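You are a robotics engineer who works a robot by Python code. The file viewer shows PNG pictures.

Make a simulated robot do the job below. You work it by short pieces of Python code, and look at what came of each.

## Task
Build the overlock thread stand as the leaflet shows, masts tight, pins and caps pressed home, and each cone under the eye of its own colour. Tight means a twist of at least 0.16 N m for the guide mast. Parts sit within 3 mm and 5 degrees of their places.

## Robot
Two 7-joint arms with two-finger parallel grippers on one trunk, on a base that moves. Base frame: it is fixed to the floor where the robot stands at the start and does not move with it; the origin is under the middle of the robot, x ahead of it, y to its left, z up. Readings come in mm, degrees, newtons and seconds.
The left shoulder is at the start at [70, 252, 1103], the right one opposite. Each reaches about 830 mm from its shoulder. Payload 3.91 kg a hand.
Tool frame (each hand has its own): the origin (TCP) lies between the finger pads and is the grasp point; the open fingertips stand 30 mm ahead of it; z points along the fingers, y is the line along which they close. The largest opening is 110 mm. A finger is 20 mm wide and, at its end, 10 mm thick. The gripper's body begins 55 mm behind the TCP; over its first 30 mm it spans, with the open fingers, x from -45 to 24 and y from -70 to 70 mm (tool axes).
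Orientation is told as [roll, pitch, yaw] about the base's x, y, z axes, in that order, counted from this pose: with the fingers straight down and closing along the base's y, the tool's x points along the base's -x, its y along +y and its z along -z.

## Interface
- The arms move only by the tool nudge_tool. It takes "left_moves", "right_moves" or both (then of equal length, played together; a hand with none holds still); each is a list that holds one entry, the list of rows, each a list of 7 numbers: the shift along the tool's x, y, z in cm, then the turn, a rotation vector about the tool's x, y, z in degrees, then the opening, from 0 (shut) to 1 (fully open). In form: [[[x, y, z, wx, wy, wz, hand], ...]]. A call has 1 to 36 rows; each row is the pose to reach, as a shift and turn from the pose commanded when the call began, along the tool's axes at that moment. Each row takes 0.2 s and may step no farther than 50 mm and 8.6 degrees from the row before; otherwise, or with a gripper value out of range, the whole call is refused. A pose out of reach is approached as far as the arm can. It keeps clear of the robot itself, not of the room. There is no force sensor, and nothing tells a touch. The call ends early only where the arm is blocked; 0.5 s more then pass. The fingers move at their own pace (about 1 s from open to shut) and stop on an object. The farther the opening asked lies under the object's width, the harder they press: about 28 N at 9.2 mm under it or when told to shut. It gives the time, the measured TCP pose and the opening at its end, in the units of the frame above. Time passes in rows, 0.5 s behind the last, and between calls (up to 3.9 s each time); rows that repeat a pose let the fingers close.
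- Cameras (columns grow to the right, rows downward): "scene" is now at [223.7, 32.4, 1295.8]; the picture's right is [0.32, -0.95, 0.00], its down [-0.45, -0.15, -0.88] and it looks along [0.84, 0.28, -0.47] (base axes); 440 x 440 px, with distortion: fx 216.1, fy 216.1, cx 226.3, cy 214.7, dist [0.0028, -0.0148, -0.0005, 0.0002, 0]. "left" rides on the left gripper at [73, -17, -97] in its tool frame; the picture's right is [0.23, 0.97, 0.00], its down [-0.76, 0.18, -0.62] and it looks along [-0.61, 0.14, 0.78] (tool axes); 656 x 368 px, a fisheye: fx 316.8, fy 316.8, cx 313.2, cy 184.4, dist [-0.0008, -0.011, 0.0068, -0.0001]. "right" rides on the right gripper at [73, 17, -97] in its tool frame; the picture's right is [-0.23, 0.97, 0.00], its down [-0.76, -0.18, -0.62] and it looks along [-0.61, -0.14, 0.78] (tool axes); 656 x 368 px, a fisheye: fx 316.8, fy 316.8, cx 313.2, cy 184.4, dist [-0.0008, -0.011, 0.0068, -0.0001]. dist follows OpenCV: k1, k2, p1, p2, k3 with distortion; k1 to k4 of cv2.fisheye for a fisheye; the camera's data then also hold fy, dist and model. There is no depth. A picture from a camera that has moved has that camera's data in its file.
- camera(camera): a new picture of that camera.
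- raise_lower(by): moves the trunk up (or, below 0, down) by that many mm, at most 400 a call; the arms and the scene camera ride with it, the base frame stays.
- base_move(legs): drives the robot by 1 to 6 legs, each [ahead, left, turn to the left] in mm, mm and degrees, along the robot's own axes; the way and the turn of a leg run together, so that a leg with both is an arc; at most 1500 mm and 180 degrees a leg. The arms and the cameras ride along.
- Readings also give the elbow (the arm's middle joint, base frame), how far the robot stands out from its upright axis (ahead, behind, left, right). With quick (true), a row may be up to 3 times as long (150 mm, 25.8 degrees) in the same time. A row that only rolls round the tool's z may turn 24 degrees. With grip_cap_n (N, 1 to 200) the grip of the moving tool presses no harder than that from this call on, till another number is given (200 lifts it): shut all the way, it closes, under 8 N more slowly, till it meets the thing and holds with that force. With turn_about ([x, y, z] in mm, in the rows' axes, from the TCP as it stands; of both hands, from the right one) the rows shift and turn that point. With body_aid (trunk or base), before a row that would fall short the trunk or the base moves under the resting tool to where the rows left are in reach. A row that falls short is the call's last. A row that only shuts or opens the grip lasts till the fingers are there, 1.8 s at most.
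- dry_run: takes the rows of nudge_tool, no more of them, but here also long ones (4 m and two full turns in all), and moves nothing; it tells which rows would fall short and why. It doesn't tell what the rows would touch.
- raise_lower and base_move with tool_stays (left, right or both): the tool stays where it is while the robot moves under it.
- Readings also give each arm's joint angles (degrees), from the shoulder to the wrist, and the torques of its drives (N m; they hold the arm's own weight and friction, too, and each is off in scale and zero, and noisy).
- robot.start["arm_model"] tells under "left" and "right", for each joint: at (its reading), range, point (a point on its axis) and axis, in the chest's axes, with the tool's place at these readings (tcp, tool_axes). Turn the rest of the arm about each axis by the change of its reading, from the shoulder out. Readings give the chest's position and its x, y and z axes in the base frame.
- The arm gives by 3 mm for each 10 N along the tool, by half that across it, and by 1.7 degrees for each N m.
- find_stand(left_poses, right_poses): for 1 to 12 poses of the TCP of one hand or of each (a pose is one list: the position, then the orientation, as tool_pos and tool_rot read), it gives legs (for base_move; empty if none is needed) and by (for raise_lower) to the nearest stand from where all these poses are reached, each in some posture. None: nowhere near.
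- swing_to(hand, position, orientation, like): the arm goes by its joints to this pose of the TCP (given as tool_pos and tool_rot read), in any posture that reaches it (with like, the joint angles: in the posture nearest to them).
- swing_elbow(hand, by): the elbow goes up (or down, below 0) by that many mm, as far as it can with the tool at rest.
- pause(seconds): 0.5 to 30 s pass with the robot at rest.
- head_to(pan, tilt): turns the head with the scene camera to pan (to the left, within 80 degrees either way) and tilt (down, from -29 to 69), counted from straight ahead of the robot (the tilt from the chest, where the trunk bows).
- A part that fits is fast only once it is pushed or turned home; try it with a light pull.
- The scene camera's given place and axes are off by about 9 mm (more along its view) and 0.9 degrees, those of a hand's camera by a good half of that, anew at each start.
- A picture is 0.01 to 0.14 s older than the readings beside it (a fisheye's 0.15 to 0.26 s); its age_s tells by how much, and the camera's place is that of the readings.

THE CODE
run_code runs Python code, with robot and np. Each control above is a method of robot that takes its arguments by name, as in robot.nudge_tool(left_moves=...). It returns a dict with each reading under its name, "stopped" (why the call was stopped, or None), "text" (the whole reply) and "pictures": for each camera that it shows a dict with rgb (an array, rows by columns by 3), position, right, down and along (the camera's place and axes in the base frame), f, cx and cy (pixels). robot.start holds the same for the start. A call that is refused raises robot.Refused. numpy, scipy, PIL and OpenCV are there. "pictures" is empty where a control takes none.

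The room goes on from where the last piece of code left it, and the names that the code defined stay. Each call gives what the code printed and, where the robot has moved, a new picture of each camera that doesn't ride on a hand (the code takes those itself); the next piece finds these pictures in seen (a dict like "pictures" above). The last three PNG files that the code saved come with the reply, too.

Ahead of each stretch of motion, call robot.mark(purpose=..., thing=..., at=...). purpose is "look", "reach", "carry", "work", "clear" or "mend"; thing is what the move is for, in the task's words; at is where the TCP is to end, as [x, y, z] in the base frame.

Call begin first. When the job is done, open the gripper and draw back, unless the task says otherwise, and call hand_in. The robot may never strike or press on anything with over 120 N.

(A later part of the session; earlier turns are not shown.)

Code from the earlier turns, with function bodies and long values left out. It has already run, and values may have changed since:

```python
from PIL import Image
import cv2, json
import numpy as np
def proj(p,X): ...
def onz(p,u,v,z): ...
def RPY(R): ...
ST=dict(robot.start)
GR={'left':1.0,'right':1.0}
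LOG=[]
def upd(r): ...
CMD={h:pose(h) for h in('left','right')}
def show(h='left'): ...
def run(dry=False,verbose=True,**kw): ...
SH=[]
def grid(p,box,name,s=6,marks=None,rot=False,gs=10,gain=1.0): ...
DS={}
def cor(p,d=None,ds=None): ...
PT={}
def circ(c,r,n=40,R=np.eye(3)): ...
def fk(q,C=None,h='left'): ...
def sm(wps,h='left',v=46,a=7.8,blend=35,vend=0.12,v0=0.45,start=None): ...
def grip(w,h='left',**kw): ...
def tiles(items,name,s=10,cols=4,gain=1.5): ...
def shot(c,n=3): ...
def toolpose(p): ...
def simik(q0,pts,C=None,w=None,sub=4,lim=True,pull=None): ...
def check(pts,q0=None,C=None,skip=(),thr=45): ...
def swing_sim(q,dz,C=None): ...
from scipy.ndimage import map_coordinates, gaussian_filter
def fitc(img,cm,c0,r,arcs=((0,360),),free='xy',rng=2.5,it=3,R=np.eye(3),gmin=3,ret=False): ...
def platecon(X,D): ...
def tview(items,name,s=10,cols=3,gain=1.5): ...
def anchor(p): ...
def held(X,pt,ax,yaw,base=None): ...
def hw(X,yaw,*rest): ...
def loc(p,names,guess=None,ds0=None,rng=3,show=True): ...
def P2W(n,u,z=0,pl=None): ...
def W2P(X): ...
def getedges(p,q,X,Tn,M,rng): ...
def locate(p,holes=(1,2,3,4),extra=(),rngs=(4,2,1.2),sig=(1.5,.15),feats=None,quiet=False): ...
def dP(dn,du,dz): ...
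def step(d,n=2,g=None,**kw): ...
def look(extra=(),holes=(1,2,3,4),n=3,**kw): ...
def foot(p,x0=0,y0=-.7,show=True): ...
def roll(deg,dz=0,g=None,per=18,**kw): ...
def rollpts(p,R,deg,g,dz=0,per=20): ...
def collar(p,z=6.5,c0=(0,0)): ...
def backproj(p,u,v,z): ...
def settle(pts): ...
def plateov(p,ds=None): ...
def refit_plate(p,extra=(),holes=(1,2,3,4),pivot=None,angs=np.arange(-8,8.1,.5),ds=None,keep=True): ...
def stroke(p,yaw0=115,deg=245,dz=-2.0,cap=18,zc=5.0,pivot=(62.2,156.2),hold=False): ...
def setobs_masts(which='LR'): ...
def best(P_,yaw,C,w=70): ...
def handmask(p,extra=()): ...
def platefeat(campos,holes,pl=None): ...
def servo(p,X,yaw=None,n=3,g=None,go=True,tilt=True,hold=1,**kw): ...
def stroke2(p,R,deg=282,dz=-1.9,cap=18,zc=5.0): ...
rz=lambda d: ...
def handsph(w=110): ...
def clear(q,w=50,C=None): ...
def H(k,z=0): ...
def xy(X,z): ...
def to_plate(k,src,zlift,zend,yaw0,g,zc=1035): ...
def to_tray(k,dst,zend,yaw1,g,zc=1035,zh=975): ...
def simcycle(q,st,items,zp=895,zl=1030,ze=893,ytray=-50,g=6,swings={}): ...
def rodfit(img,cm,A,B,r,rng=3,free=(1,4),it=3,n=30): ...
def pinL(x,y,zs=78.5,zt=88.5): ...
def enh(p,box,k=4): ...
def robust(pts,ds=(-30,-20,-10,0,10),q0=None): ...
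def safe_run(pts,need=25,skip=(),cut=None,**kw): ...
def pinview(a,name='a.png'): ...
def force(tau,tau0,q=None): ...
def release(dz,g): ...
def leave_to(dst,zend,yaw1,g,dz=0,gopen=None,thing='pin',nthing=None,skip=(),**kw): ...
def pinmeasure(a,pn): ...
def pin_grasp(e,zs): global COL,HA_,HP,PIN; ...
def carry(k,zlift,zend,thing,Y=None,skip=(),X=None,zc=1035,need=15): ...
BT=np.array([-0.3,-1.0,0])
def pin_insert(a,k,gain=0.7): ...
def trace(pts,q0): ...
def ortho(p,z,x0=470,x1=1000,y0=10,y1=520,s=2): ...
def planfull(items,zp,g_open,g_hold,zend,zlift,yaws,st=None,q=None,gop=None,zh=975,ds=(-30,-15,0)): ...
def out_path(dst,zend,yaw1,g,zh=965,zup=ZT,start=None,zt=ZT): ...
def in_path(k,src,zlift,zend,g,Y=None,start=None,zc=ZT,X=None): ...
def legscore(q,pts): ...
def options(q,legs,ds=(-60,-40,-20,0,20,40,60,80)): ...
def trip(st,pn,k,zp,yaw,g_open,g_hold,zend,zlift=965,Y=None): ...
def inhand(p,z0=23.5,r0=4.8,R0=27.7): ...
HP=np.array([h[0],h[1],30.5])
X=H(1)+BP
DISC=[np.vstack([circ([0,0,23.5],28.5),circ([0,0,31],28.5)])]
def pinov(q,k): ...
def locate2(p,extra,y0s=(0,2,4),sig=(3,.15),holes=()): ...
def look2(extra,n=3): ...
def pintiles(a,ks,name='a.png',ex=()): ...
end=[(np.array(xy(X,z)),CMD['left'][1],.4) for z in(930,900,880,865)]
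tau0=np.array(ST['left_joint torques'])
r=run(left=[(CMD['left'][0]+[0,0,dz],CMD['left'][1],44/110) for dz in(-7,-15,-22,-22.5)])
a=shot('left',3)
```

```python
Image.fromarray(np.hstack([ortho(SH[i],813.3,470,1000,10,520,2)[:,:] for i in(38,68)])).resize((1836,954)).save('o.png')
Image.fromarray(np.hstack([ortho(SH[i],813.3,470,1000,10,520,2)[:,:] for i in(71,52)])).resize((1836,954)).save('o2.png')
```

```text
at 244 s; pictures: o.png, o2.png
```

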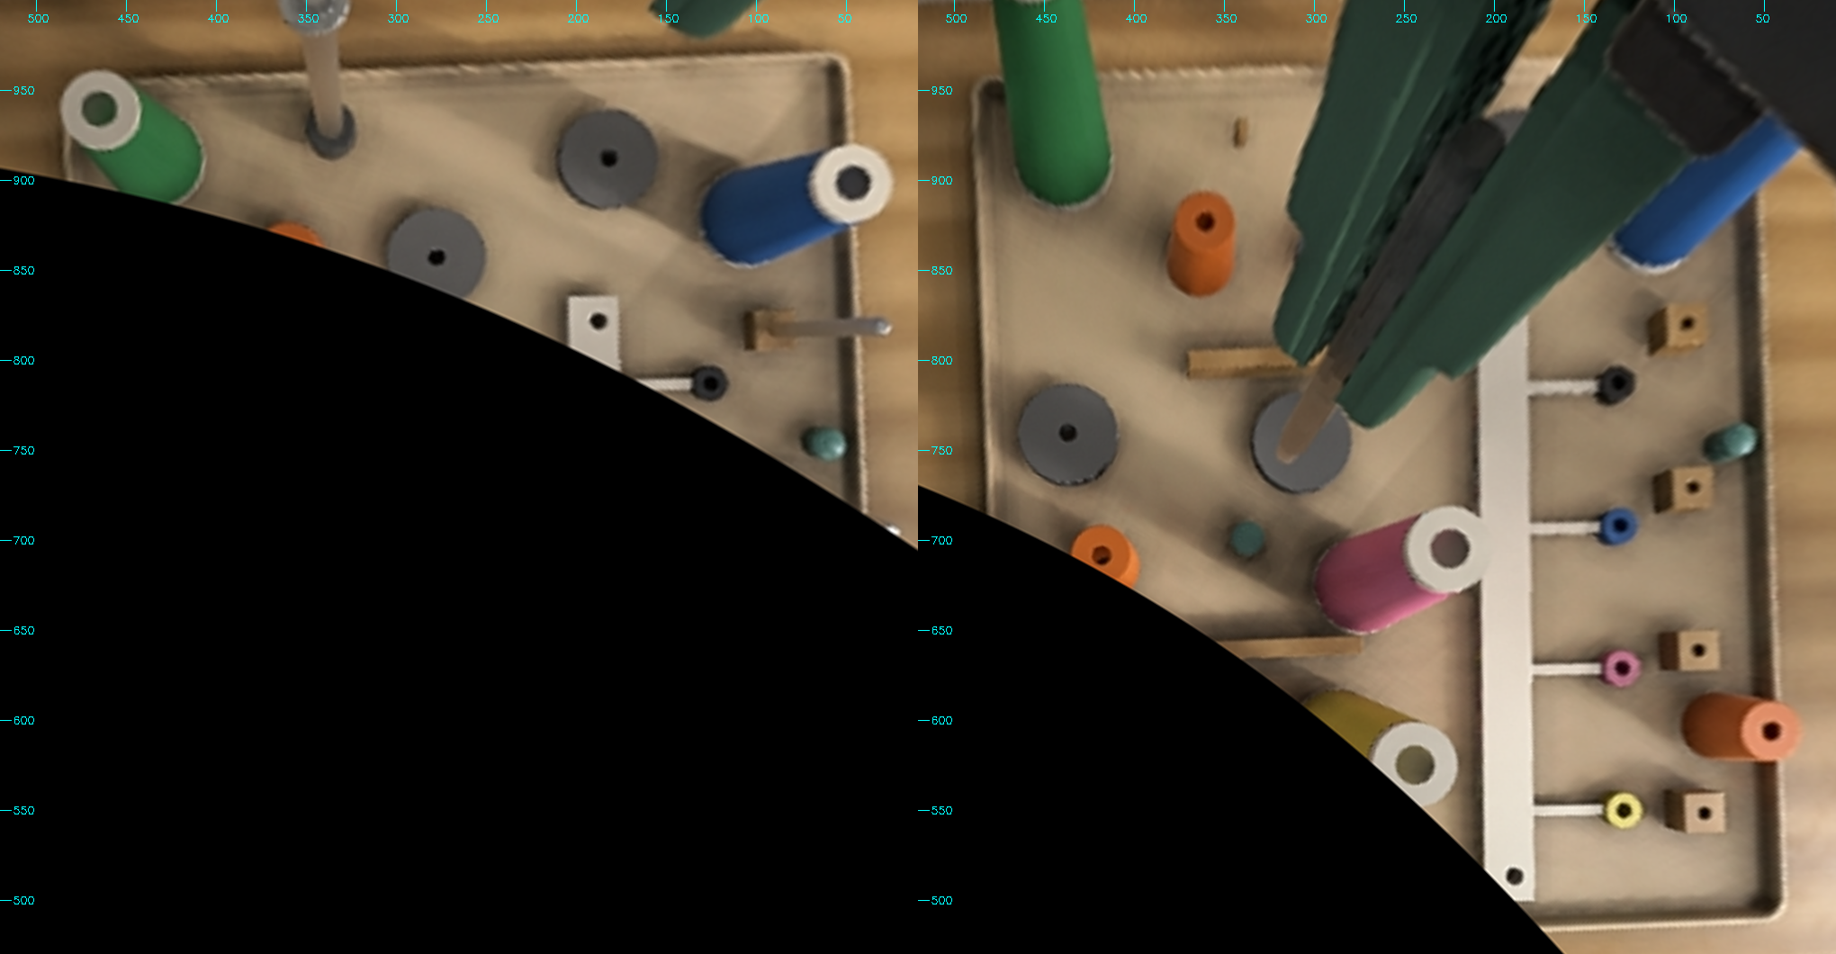

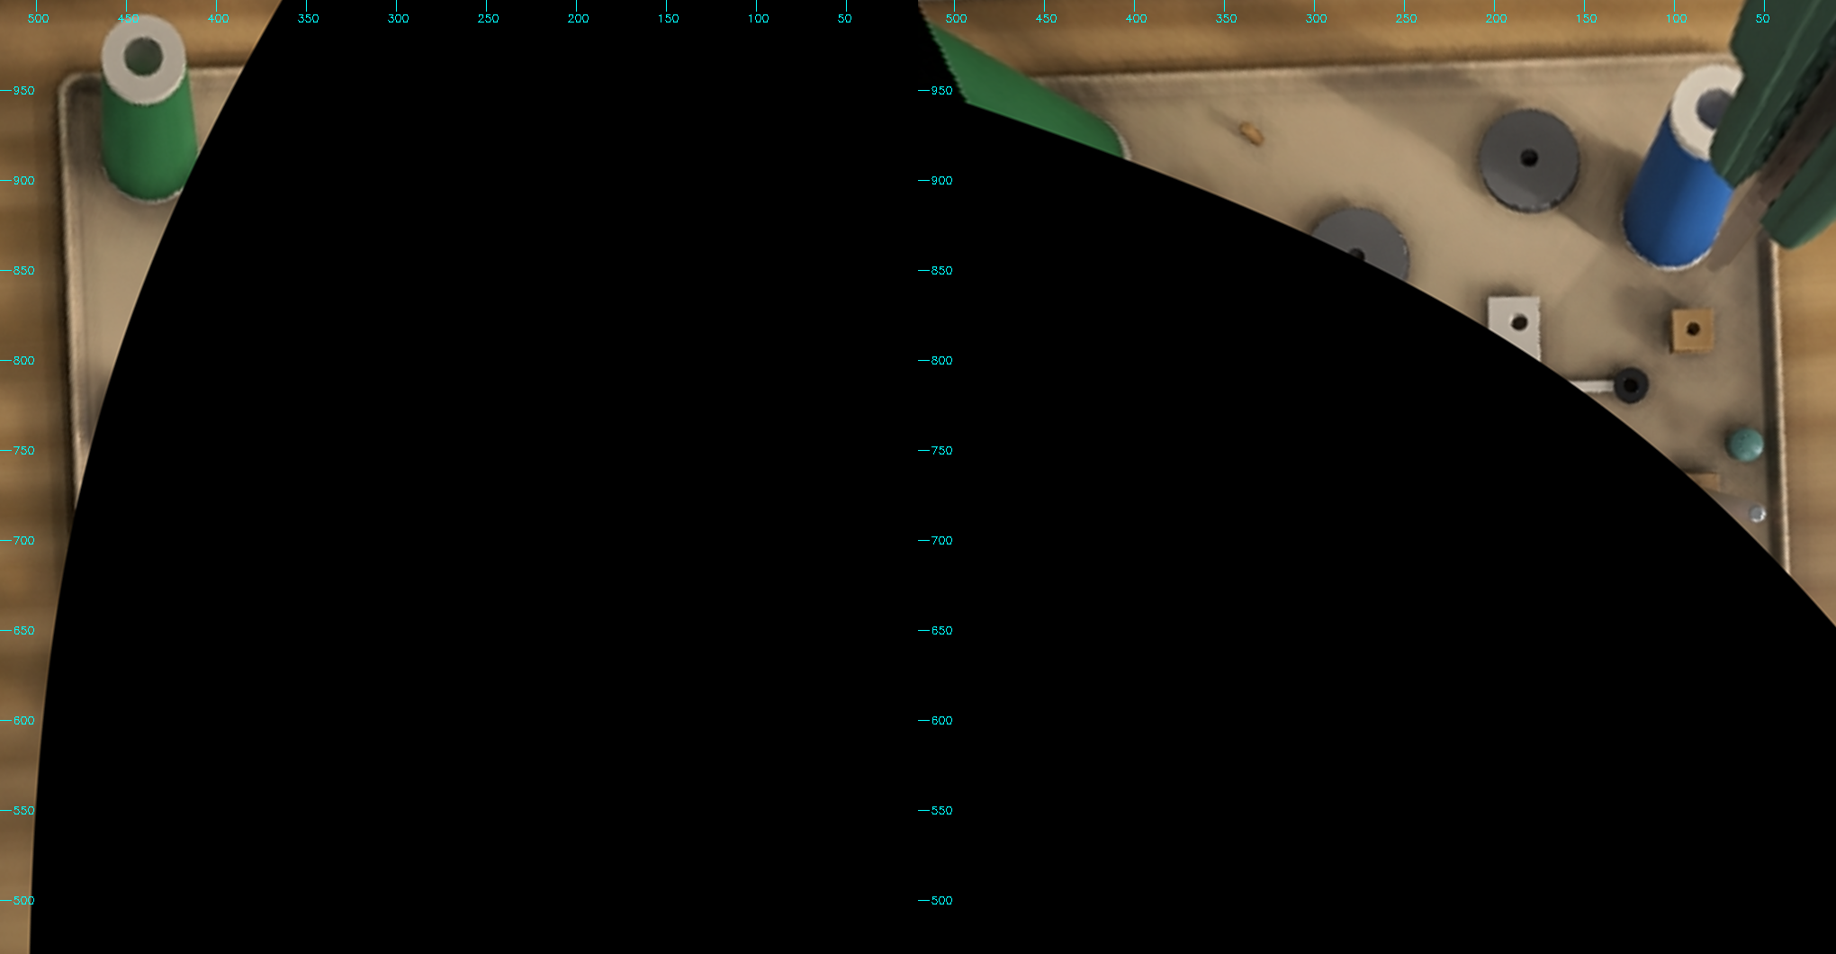

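```python
PT['d2']=np.array([750.2,294.5,813.3])
c,R=CMD['left']; dz=864-929.3
pts=sm([(c+[0,0,dz],None,44,24)],vend=.3); Q=check(pts,thr=30)
st=pts[-1][:2]
A,B=trip(st,'d2',2,850,-25,68,44,950,zlift=975)
check(A,q0=Q[-1],thr=30); QA=simik(Q[-1],A); robust(A,q0=Q[-1]); check(B,q0=QA[-1],thr=30); robust(B,q0=QA[-1])
robot.mark(purpose='carry',thing='grey disc',at=list(map(float,st[0])))
r=run(left=pts); print(force(ST['left_joint torques'],tau0))
a=shot('left',3); grid(a,(0,0,656,368),'a.png',2,gs=50,gain=1.4)
```

```text
rows 5 err 0.0 q [  86.  129. -140.   67.  147.  -43.   22.] elbow [ 603.  755. 1262.] {'leaf_arm': (19, 4), 'mastL': (19, 0), 'pin1': (6, 4)}
rows 22 err 0.0 q [-28. 124. -13. 105. 110. -26.  62.] elbow [ 713.  434. 1313.] {'leaf_hand': (27, 9), 'leaf_arm': (34, 0), 'mastL': (19, 1), 'cP': (15, 21), 'pin1': (24, 0)}
   rows 22 -30:17 -20:22 -10:28 0:34 [J2 123..141 J5<148 J1>-28] 10:41
rows 18 err 0.0 q [  62.  134. -118.   87.  145.  -42.   27.] elbow [ 599.  721. 1354.] {'leaf_hand': (29, 16), 'leaf_arm': (84, 17), 'cP': (19, 0), 'pin2': (19, 17)}
   rows 18 -30:83 -20:83 -10:83 0:83 [J2 123..140 J5<145 J1>-25] 10:83
left t 245.4 pos [807.6 858.9 863.9] rot [-0.1 -0.3 44.9] w 54.3 | meas-cmd [ 1.14  0.52 -0.3 ] [ 0.14 -0.28 -0.1 ] | stopped None
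   q [91.2, 132.9, -135.9, 66.9, 134.4, -46.0, 28.1] elbow [585.8, 768.6, 1253.4] tau [-11.33, 4.31, 3.31, -4.88, -0.09, 0.25, 0.05]
[ 2.59 -4.03 -1.62]
at 245 s; pictures: scene, a.png
```

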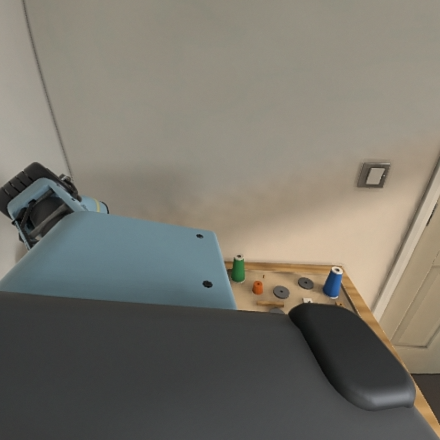

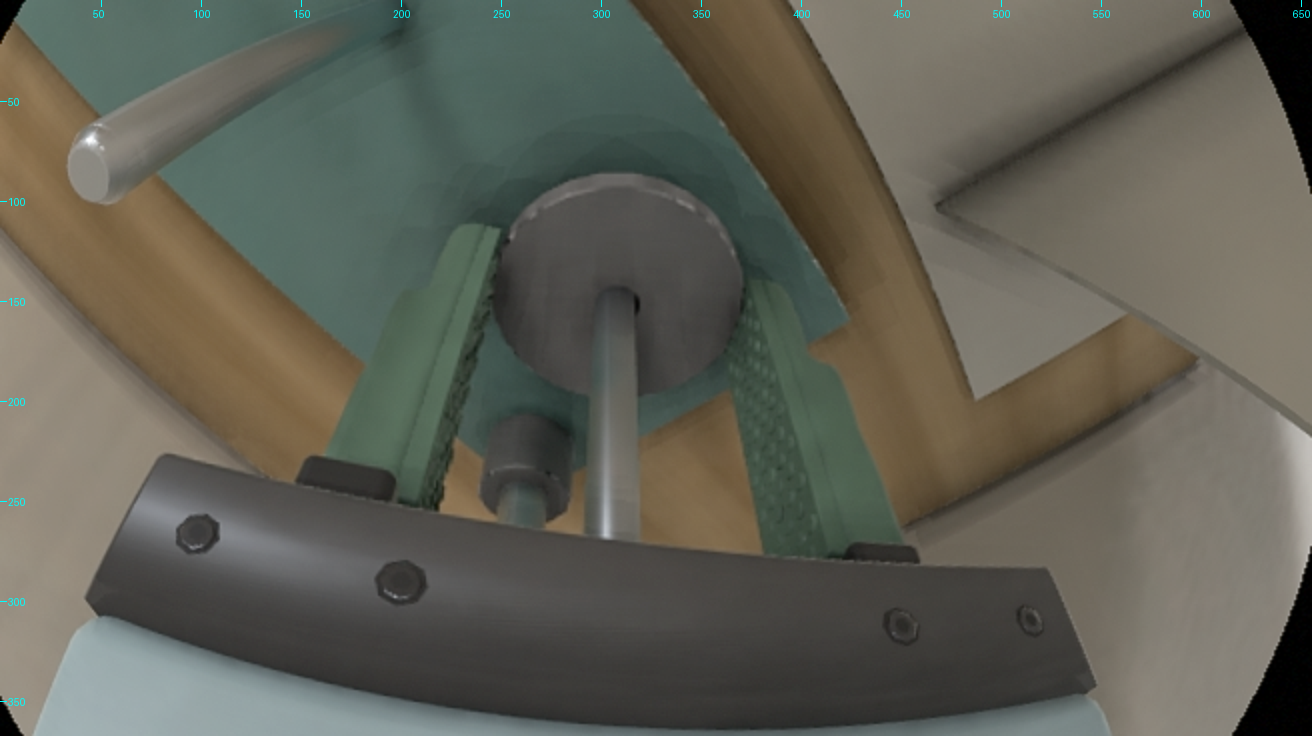

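```python
print({k:round(v) for k,v in clear(ST['left_joint angles'],55).items() if v<40})
robot.mark(purpose='clear',thing='grey disc',at=list(map(float,CMD['left'][0])))
grip(68,verbose=False)
b=shot('left',2); 
A=settle(sm(out_path(PT['d2'],852,-25,68),vend=.04)); check(A,thr=30); robust(A)
DS[b['id']]=np.array([-.5,1.5,0,0,0,0.]); q=cor(b)
grid(b,(200,30,430,230),'b.png',4,[proj(q,circ(H(1,7),27.7)),proj(q,circ(H(1,0),27.7))],gain=1.4)
```

```text
{'leaf_arm': 12, 'mastL': 22, 'pin1': 6, 'pin2': 30}
rows 22 err 0.0 q [  7.  86. -16. 105.  79. -65.  66.] elbow [ 724.  570. 1177.] {'leaf_hand': (29, 8), 'leaf_arm': (28, 0), 'mastL': (18, 1), 'cP': (15, 20), 'pin1': (25, 0)}
   rows 22 -30:12 -20:17 -10:23 0:27 [J2 85..143 J5<137 J1>2] 10:34
at 246 s; pictures: scene, b.png
```

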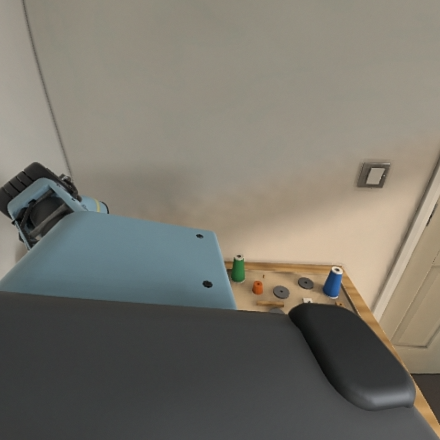

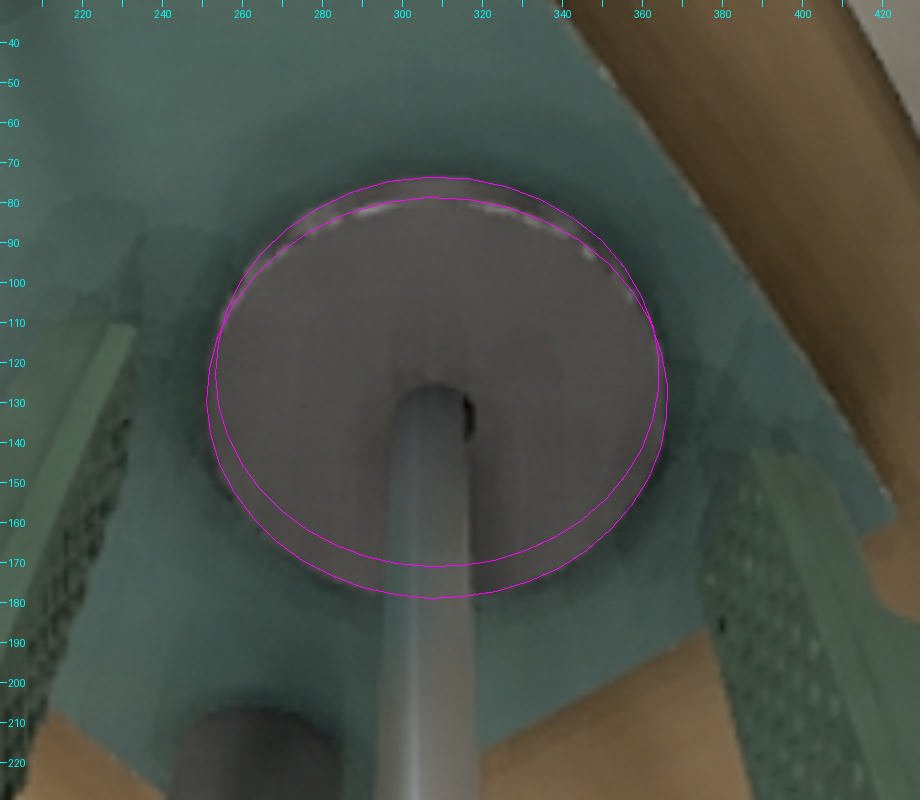

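```python
q0=ST['left_joint angles']; c,R=CMD['left']; d=PT['d2']+BT
def score(pts,q0,ds=(-10,0)):
    o=[]
    for dd in ds:
        Q=simik(swing_sim(q0,dd) if dd else q0,pts,sub=2); cl=[clear(q,pt[2]*110) for q,pt in zip(Q,pts)]
        o.append('%d: arm %d hand %d mast %d elb %d J2<%d'%(dd,min(x['leaf_arm'] for x in cl[3:]),min(x['leaf_hand'] for x in cl),min(min(x['mastL'],x['mastR']) for x in cl[2:]),fk(Q[-1])[2][3][2],Q[:,1].max()))
    return ' | '.join(o)
for zt in(985,1005,1030):
  for ym in(60,45,5,-25):
    W=[(xy(c,zt+8),45,68,42),([812,520,zt],ym,68),(xy(d,965),-25,68),(xy(d,852),-25,68,32)]
    pts=sm(W,vend=.04); print(zt,ym,len(pts),score(pts,q0))
```

```text
985 60 26 -10: arm 33 hand 33 mast 25 elb 1178 J2<143 | 0: arm 96 hand 33 mast 25 elb 1276 J2<141
985 45 24 -10: arm 38 hand 33 mast 26 elb 1183 J2<143 | 0: arm 96 hand 33 mast 26 elb 1260 J2<141
985 5 21 -10: arm 42 hand 11 mast 25 elb 1188 J2<143 | 0: arm 36 hand 11 mast 25 elb 1181 J2<141
985 -25 22 -10: arm 44 hand 5 mast 26 elb 1189 J2<143 | 0: arm 41 hand 5 mast 26 elb 1187 J2<142
1005 60 26 -10: arm 20 hand 33 mast 26 elb 1165 J2<144 | 0: arm 112 hand 33 mast 26 elb 1286 J2<142
1005 45 25 -10: arm 34 hand 33 mast 25 elb 1179 J2<144 | 0: arm 112 hand 33 mast 25 elb 1275 J2<143
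1005 5 21 -10: arm 41 hand 29 mast 26 elb 1186 J2<144 | 0: arm 24 hand 29 mast 26 elb 1168 J2<143
1005 -25 23 -10: arm 43 hand 24 mast 25 elb 1188 J2<145 | 0: arm 40 hand 24 mast 25 elb 1185 J2<143
1030 60 27 -10: arm 88 hand 33 mast 25 elb 1236 J2<146 | 0: arm 119 hand 33 mast 25 elb 1297 J2<144
1030 45 25 -10: arm 15 hand 33 mast 26 elb 1159 J2<146 | 0: arm 120 hand 33 mast 26 elb 1289 J2<144
1030 5 22 -10: arm 39 hand 33 mast 25 elb 1184 J2<146 | 0: arm 94 hand 33 mast 25 elb 1243 J2<145
1030 -25 24 -10: arm 42 hand 33 mast 25 elb 1187 J2<146 | 0: arm 36 hand 33 mast 25 elb 1181 J2<145
at 246 s; pictures: none, as the robot has not moved
```

```python
W=[(xy(c,1038),45,68,42),([812,520,1030],5,68),(xy(d,965),-25,68),(xy(d,852),-25,68,32)]
pts=settle(sm(W,vend=.04)); check(pts,thr=25)
robot.mark(purpose='reach',thing='grey disc',at=list(map(float,xy(d,837))))
safe_run(pts,need=20)
def footprint(tp,tR,ztip,w=None):
    w=GR['left']*55 if w is None else w/2
    return [np.array([tp+tR@[x,s_*y,0] for x,y in[(-10,w),(10,w),(10,w+11),(-10,w+11),(-10,w)]])*[1,1,0]+[0,0,ztip] for s_ in(-1,1)]
def seedisc(n):
    a=shot('left',3); tp,tR=toolpose(a); q=cor(a)
    c1=fitc(a['rgb'],q,PT[n],27.7,arcs=((0,360),),free='xy',rng=7); c1=fitc(a['rgb'],q,c1[:3],4.9,free='xyr',rng=3); print(n,'hole',c1,'tcp',tp,'d',c1[:2]-tp[:2])
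    grid(a,(100,0,560,300),'a.png',3,[proj(q,circ(c1[:3],27.7)),proj(q,circ(c1[:3],4.9))]+[proj(q,f+[*(c1[:2]-tp[:2]),0]) for f in footprint(tp,tR,807)],gs=50,gain=1.3)
    PT[n]=c1[:3]; return a,tp,tR,c1
a,tp,tR,c1=seedisc('d2')
```

```text
rows 23 err 0.0 q [-22. 101.   1. 105.  88. -50.  68.] elbow [ 732.  529. 1240.] {'leaf_arm': (28, 0), 'mastL': (18, 1), 'cP': (15, 21)}
left t 250.7 pos [750.7 293.6 852.4] rot [  0.   -0.3 -25. ] w 68.2 | meas-cmd [0.8 0.1 0.4] [-0.13 -0.27  0.  ] | stopped None
   q [-22.0, 99.2, 2.3, 105.2, 86.8, -51.5, 67.7] elbow [733.6, 533.9, 1233.1] tau [7.58, 11.13, 5.62, -0.95, -0.17, 0.06, 0.04]
   predicted [-22. 102.   1. 105.  89. -49.  68.] real [-22.  99.   2. 105.  87. -52.  68.] min clr 28
d2 hole [752.07 290.21 813.3    4.84] tcp [751.39 294.47 852.62] d [ 0.67 -4.25]
at 251 s; pictures: scene, a.png
```

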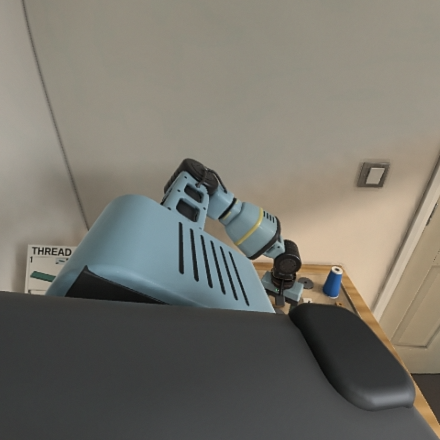

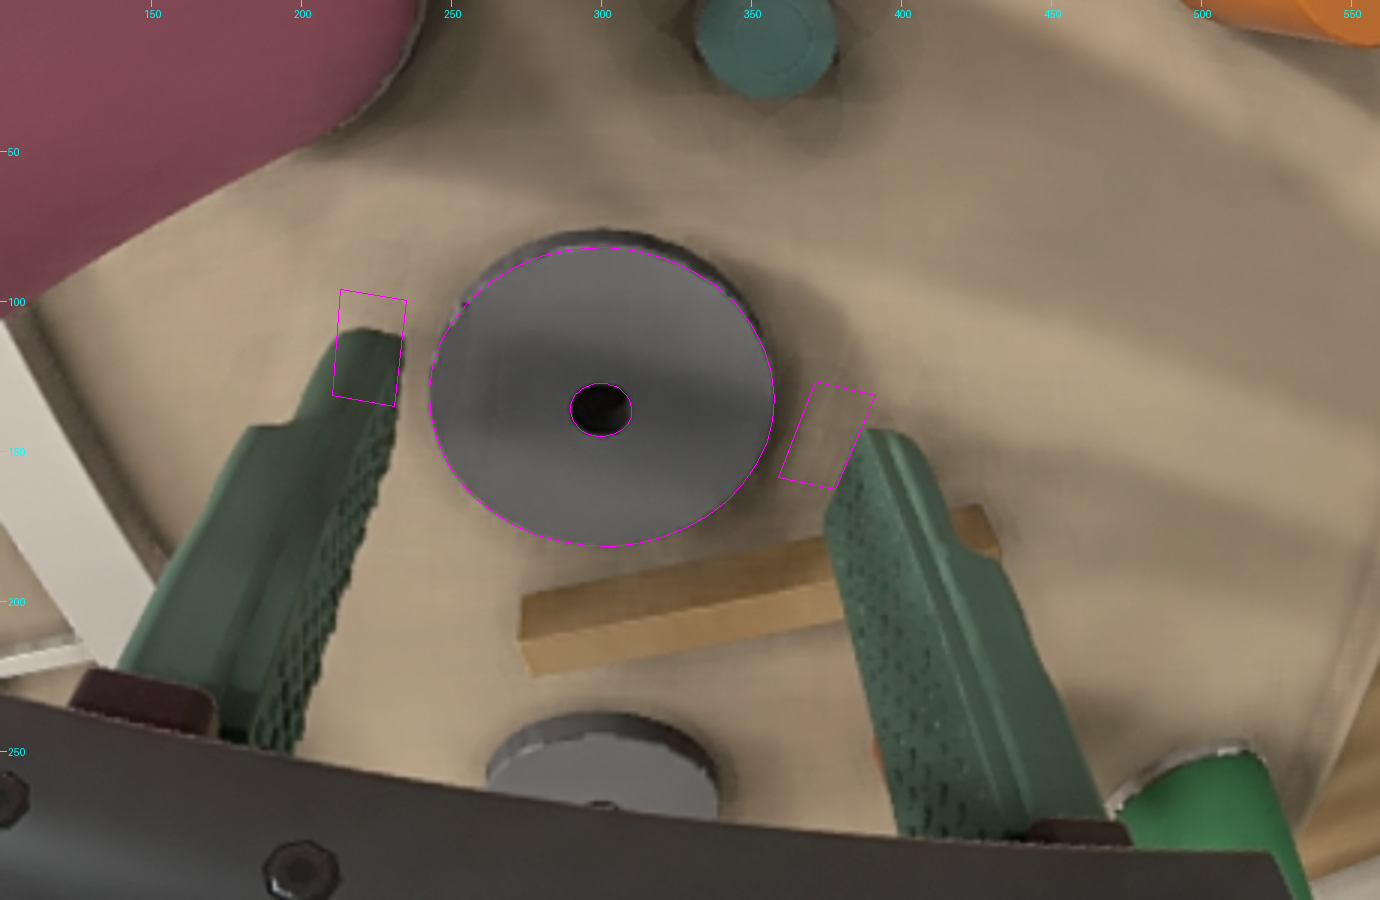

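```python
c,R=CMD['left']; tgt=c+np.array([c1[0]-tp[0],c1[1]-tp[1],837-tp[2]])
dn=[(c+(tgt-c)*[1,1,.6],R,68/110),(tgt,R,68/110)]
for zc in(1005,1030):
    B=sm(in_path(2,None,975,950,68,start=(tgt,R),zc=zc),start=(tgt,R),vend=.04); end=[(np.array(xy(H(2),z)),B[-1][1],.4) for z in(930,900,880,865)]
    print(zc); options(ST['left_joint angles'],[dn+B,end],ds=(0,40,60,80,100,120))
```

```text
1005
  swing   0: clr  81 lim  4 J1  68 J2 136 J5 135 | clr  29 lim 12 J1  79 J2 128 J5 134
  swing  40: clr  83 lim  5 J1  66 J2 135 J5 138 | clr  31 lim 13 J1  77 J2 127 J5 138
  swing  60: clr  83 lim  5 J1  64 J2 135 J5 140 | clr  32 lim 13 J1  75 J2 126 J5 140
  swing  80: clr  83 lim  6 J1  62 J2 134 J5 144 | clr  35 lim 14 J1  73 J2 125 J5 145
  swing 100: clr  83 lim  4 J1  53 J2 131 J5 159 | clr  41 lim  2 J1  65 J2 121 J5 161
  swing 120: clr  83 lim  0 J1  51 J2 130 J5 163 | clr  42 lim  0 J1  64 J2 120 J5 163
1030
  swing   0: clr  81 lim  2 J1  70 J2 137 J5 132 | clr  27 lim 11 J1  80 J2 129 J5 132
  swing  40: clr  83 lim  2 J1  67 J2 136 J5 136 | clr  29 lim 12 J1  78 J2 128 J5 135
  swing  60: clr  83 lim  2 J1  66 J2 135 J5 138 | clr  31 lim 13 J1  77 J2 127 J5 138
  swing  80: clr  83 lim  3 J1  63 J2 134 J5 142 | clr  34 lim 14 J1  74 J2 126 J5 143
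  swing 100: clr  83 lim  4 J1  54 J2 131 J5 158 | clr  41 lim  4 J1  66 J2 121 J5 159
  swing 120: clr  83 lim  0 J1  51 J2 130 J5 163 | clr  42 lim  0 J1  64 J2 120 J5 163
at 251 s; pictures: none, as the robot has not moved
```

```python
def takedisc(a,tp,c1,z=837):
    c,R=CMD['left']; tgt=c+np.array([c1[0]-tp[0],c1[1]-tp[1],z-tp[2]])
    robot.mark(purpose='reach',thing='grey disc',at=list(map(float,tgt)))
    r=run(left=[(c+(tgt-c)*[1,1,.45],R,68/110),(c+(tgt-c)*[1,1,.92],R,68/110),(tgt,R,68/110)],verbose=False)
    if ST['left_tool_pos'][2]>z+2.5: show('left'); print('NOT DOWN'); return None
    grip(44); a=shot('left',3); h,o,h2=inhand(a)
    tview([(a,(200,30,430,230),[circ(h[:3],27.7),circ(h[:3],4.9)])],'a.png',3,1,1.3)
    return np.array([h[0],h[1],30.5])
HP=takedisc(a,tp,c1); print(HP)
```

```text
left t 252.1 pos [751.5 289.5 836.2] rot [ -0.1  -0.1 -24.9] w 54.5 | meas-cmd [ 0.93  0.25 -0.18] [-0.13 -0.05  0.1 ] | stopped None
   q [-31.7, 102.7, 7.4, 103.3, 88.6, -46.4, 68.3] elbow [731.2, 512.2, 1237.3] tau [7.93, 9.45, 5.82, -1.51, -0.06, 0.14, -0.02]
  hole [ 1.67  0.03 23.5   4.84] rim [ 1.5   0.03 24.38 27.7 ] hole2 [ 1.12  0.16 24.38  4.88]
[ 1.67  0.03 30.5 ]
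at 252 s; pictures: scene, a.png
```

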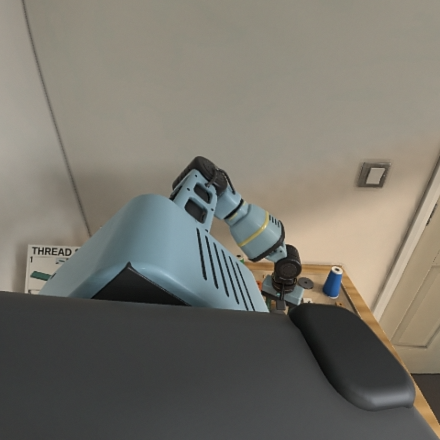

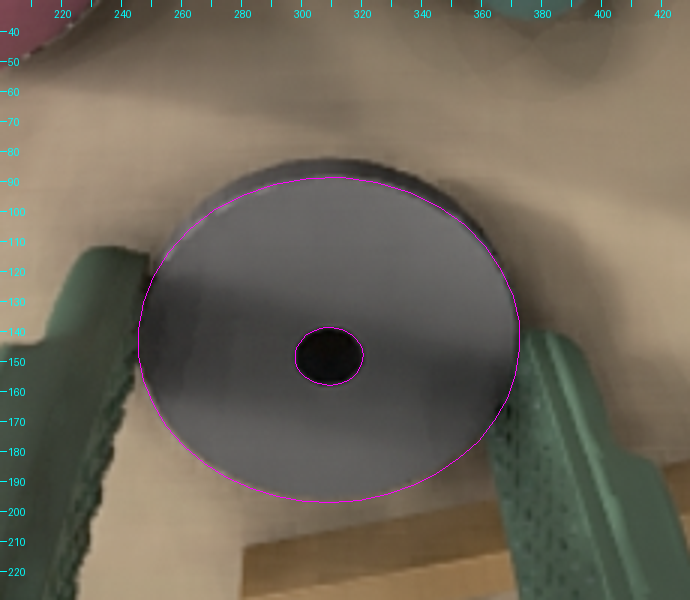

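```python
HP=np.array([1.5,.05,30.5]); DISC=[np.vstack([circ([HP[0],0,23.5],28.5),circ([HP[0],0,31],28.5)])]
ok=carry(2,975,950,'grey disc',zc=1005,need=25)
a,tp,tR=look2(DISC+[]); h,o,h2=inhand(a); pintiles(a,[(2,0),(3,95),(1,95)])
q=cor(a); grid(a,(0,0,656,368),'b.png',2,plateov(a)[:4]+sum([pinov(q,k) for k in(1,2,3)],[]),gs=50,gain=1.3)
```

```text
rows 19 err 0.0 q [  69.  137. -117.   86.  136.  -45.   33.] elbow [ 585.  740. 1341.] {'leaf_arm': (85, 18), 'cP': (15, 0)}
  margins [-45.  82.] limit False cut 9
   predicted [ 43. 133. -75. 112. 123. -44.  47.] real [ -46.   49.   79.  112.   78. -104.   57.] min clr 82
NOT RUN: forearm clearance -9.477357758504716
  locate2 88 n 89 [ 0.46  0.57  1.26 -0.03  0.02  0.07]
  held pt (plate) [ -32.46 -224.28  156.27] tcp-cmd [ 1.37  3.21 -0.02] rpy [-0.22, -0.06, 3.71]
  hole [ 1.75  0.08 23.5   4.93] rim [-0.24  0.08 26.52 27.7 ] hole2 [-0.11  0.52 26.52  5.05]
at 255 s; pictures: scene, a.png, b.png
```

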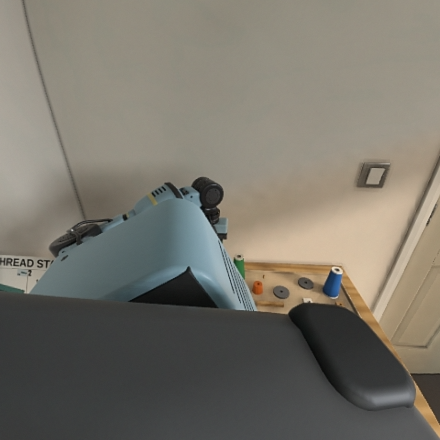

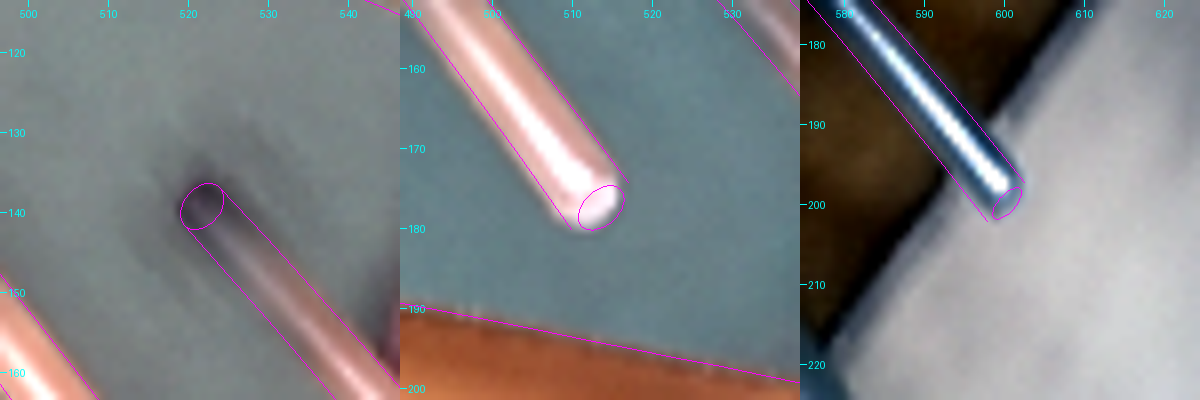

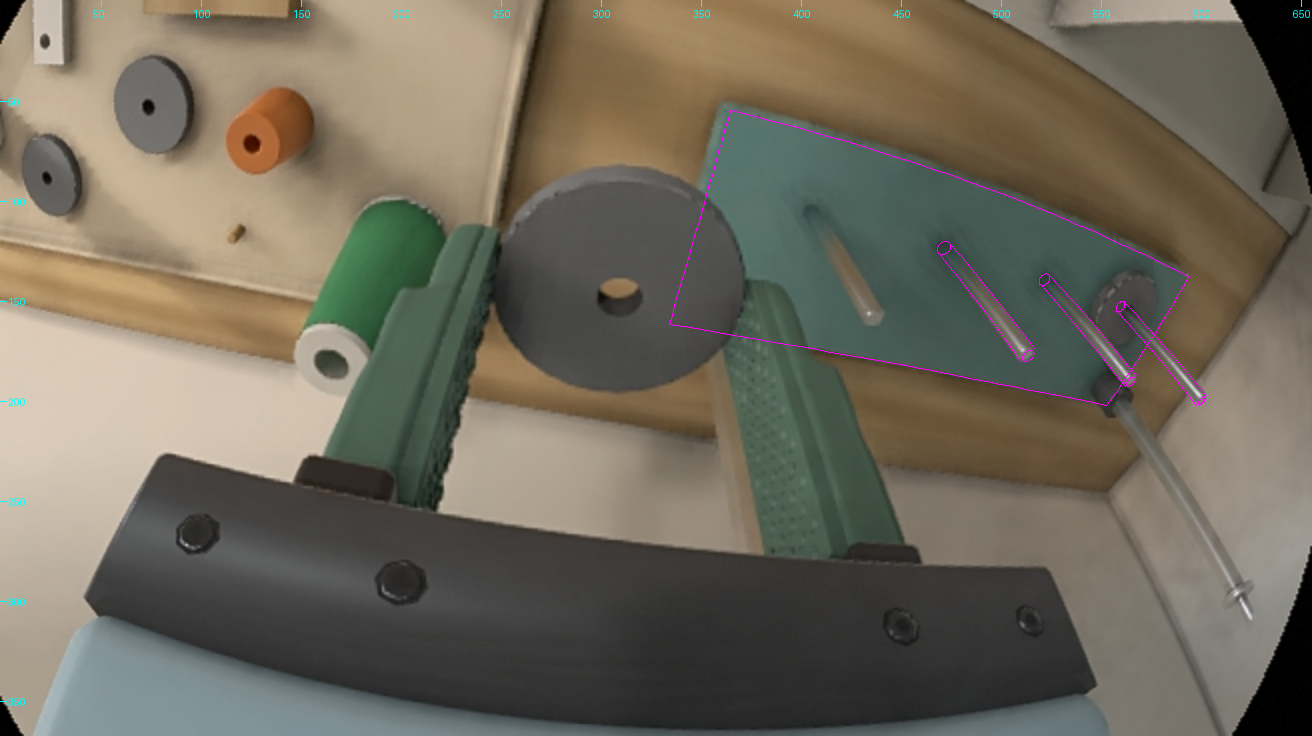

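```python
show('left'); print({k:round(v) for k,v in clear(ST['left_joint angles'],55).items() if v<80}); print(LOG[-1])
s=shot('scene',2)
LP=np.array([PT[k] for k in('lBL','lTL','lTR','lBR','lBL')]); print(LP)
tiles([(SH[76],(0,200,160,330),[proj(cor(SH[76]),LP)]),(s,(0,200,160,330),[proj(cor(s),LP)])],'s.png',6,2,1.0)
q=cor(a); grid(a,(400,0,656,200),'b.png',4,[proj(q,np.linspace(LP[3],LP[2],30)),proj(q,np.linspace(LP[3],LP[0],30)),proj(q,PT['easel'])],gs=50,gain=1.3)
import inspect
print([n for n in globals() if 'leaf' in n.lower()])
```

```text
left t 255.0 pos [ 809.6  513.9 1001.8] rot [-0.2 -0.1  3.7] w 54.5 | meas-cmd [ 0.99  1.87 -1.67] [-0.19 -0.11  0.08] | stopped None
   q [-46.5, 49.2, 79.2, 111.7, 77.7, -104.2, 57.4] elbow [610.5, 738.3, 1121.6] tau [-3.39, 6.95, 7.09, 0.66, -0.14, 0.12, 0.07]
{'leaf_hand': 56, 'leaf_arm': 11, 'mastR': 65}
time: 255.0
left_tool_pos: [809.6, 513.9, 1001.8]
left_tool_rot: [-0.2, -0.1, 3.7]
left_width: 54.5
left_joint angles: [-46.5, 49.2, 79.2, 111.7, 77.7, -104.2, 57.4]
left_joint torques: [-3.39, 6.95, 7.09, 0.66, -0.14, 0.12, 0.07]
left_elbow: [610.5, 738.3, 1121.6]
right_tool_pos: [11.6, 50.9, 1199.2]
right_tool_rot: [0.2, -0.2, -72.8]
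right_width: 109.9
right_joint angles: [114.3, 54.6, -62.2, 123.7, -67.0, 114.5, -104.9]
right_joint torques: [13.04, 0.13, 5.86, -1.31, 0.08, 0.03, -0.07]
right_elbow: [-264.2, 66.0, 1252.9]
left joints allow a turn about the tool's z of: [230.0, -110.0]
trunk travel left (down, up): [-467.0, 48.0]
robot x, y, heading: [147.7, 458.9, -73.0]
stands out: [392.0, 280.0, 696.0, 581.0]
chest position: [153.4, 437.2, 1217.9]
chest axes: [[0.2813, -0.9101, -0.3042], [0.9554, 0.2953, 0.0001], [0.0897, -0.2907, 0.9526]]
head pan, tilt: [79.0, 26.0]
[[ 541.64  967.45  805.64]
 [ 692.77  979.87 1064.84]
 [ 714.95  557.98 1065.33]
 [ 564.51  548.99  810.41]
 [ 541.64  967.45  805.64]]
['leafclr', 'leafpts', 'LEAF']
at 255 s; pictures: s.png, b.png
```

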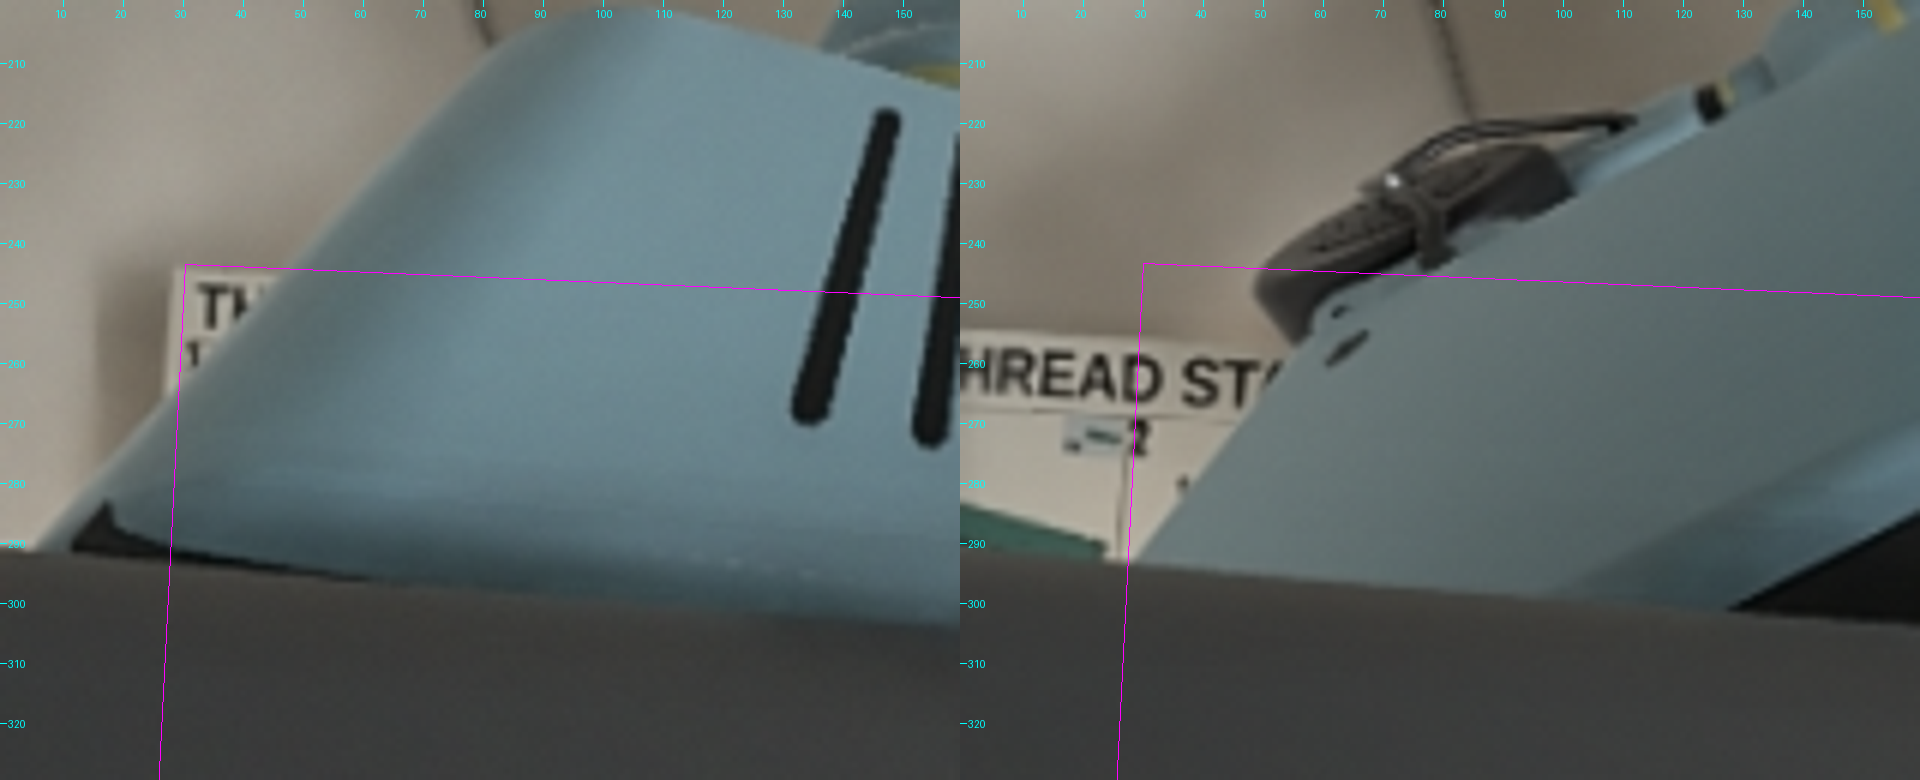

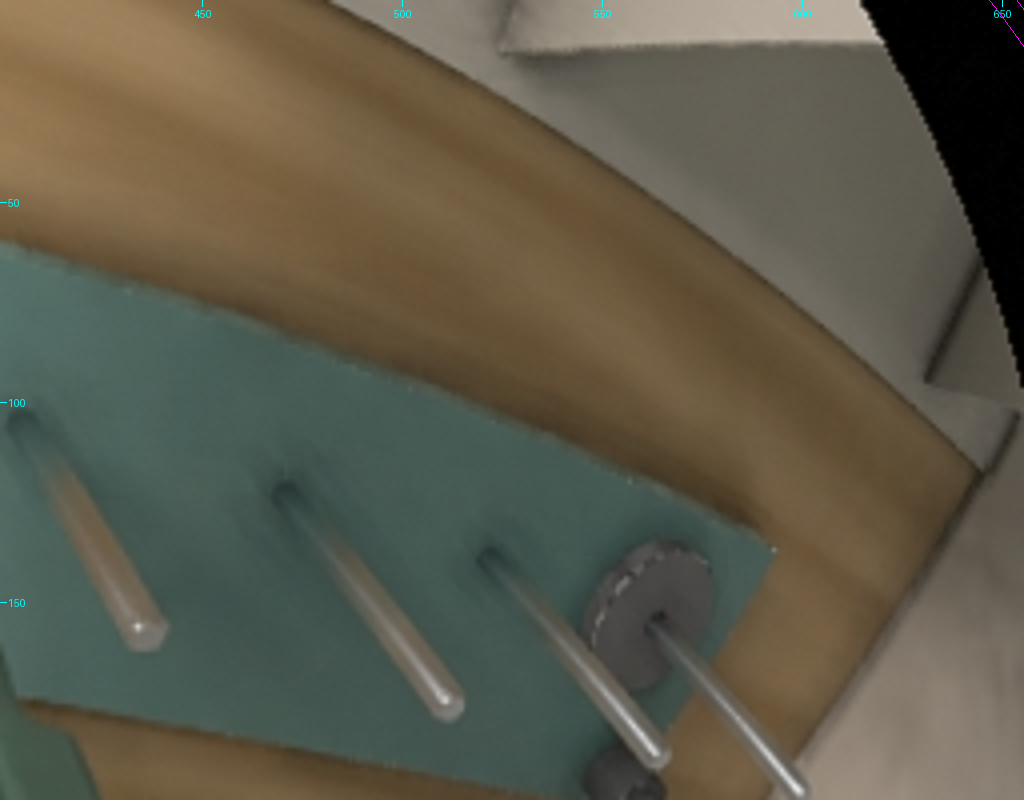

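```python
q=cor(a)
for uv in[(483,0),(560,46),(645,117),(654,103),(631,95),(525,12),(618,10),(644,65)]:
    print(uv,onz(q,*uv,802).round(1))
O=lambda p:ortho(p,802,450,900,480,1100,1)
def ortho2(p,z,x0,x1,y0,y1,s=1.5):
    xs=np.linspace(x1,x0,int((x1-x0)*s)); ys=np.linspace(y1,y0,int((y1-y0)*s)); Y_,X_=np.meshgrid(ys,xs); q=cor(p)
    P=np.stack([X_.ravel(),Y_.ravel(),np.full(X_.size,z)],1); uv=proj(q,P).astype(np.float32)
    cs=((P-q['position'])@q['along'])/np.linalg.norm(P-q['position'],axis=1); uv[cs<.2]=-100
    uv=uv.reshape(*X_.shape,2); im=cv2.remap(p['rgb'],uv[...,0],uv[...,1],cv2.INTER_CUBIC)
    for x in range((x0//50+1)*50,x1,50): cv2.line(im,(0,int((x1-x)*s)),(12,int((x1-x)*s)),(0,255,255)); cv2.putText(im,str(x),(14,int((x1-x)*s)+4),0,.4,(0,255,255))
    for y in range((y0//50+1)*50,y1,50): cv2.line(im,(int((y1-y)*s),0),(int((y1-y)*s),12),(0,255,255)); cv2.putText(im,str(y),(int((y1-y)*s)-10,24),0,.4,(0,255,255))
    return im
B_=(802,450,900,480,1100,1.4)
Image.fromarray(np.vstack([np.hstack([ortho2(SH[i],*B_) for i in r_]) for r_ in((88,81),(78,1))])).save('o.png')
grid(SH[0],(0,100,300,400),'s.png',4,gs=20)
grid(SH[1],(0,0,656,368),'b.png',2,gs=50,gain=1.2)
```

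```text
(483, 0) [699.5 656.2 802. ]
(560, 46) [692.4 774.9 802. ]
(645, 117) [ 677.2 1040.2  802. ]
(654, 103) [ 646.5 1043.8  802. ]
(631, 95) [671.2 962.7 802. ]
(525, 12) [685.1 708.  802. ]
(618, 10) [596.1 843.6 802. ]
(644, 65) [619.3 956.1 802. ]
at 255 s; pictures: o.png, s.png, b.png
```

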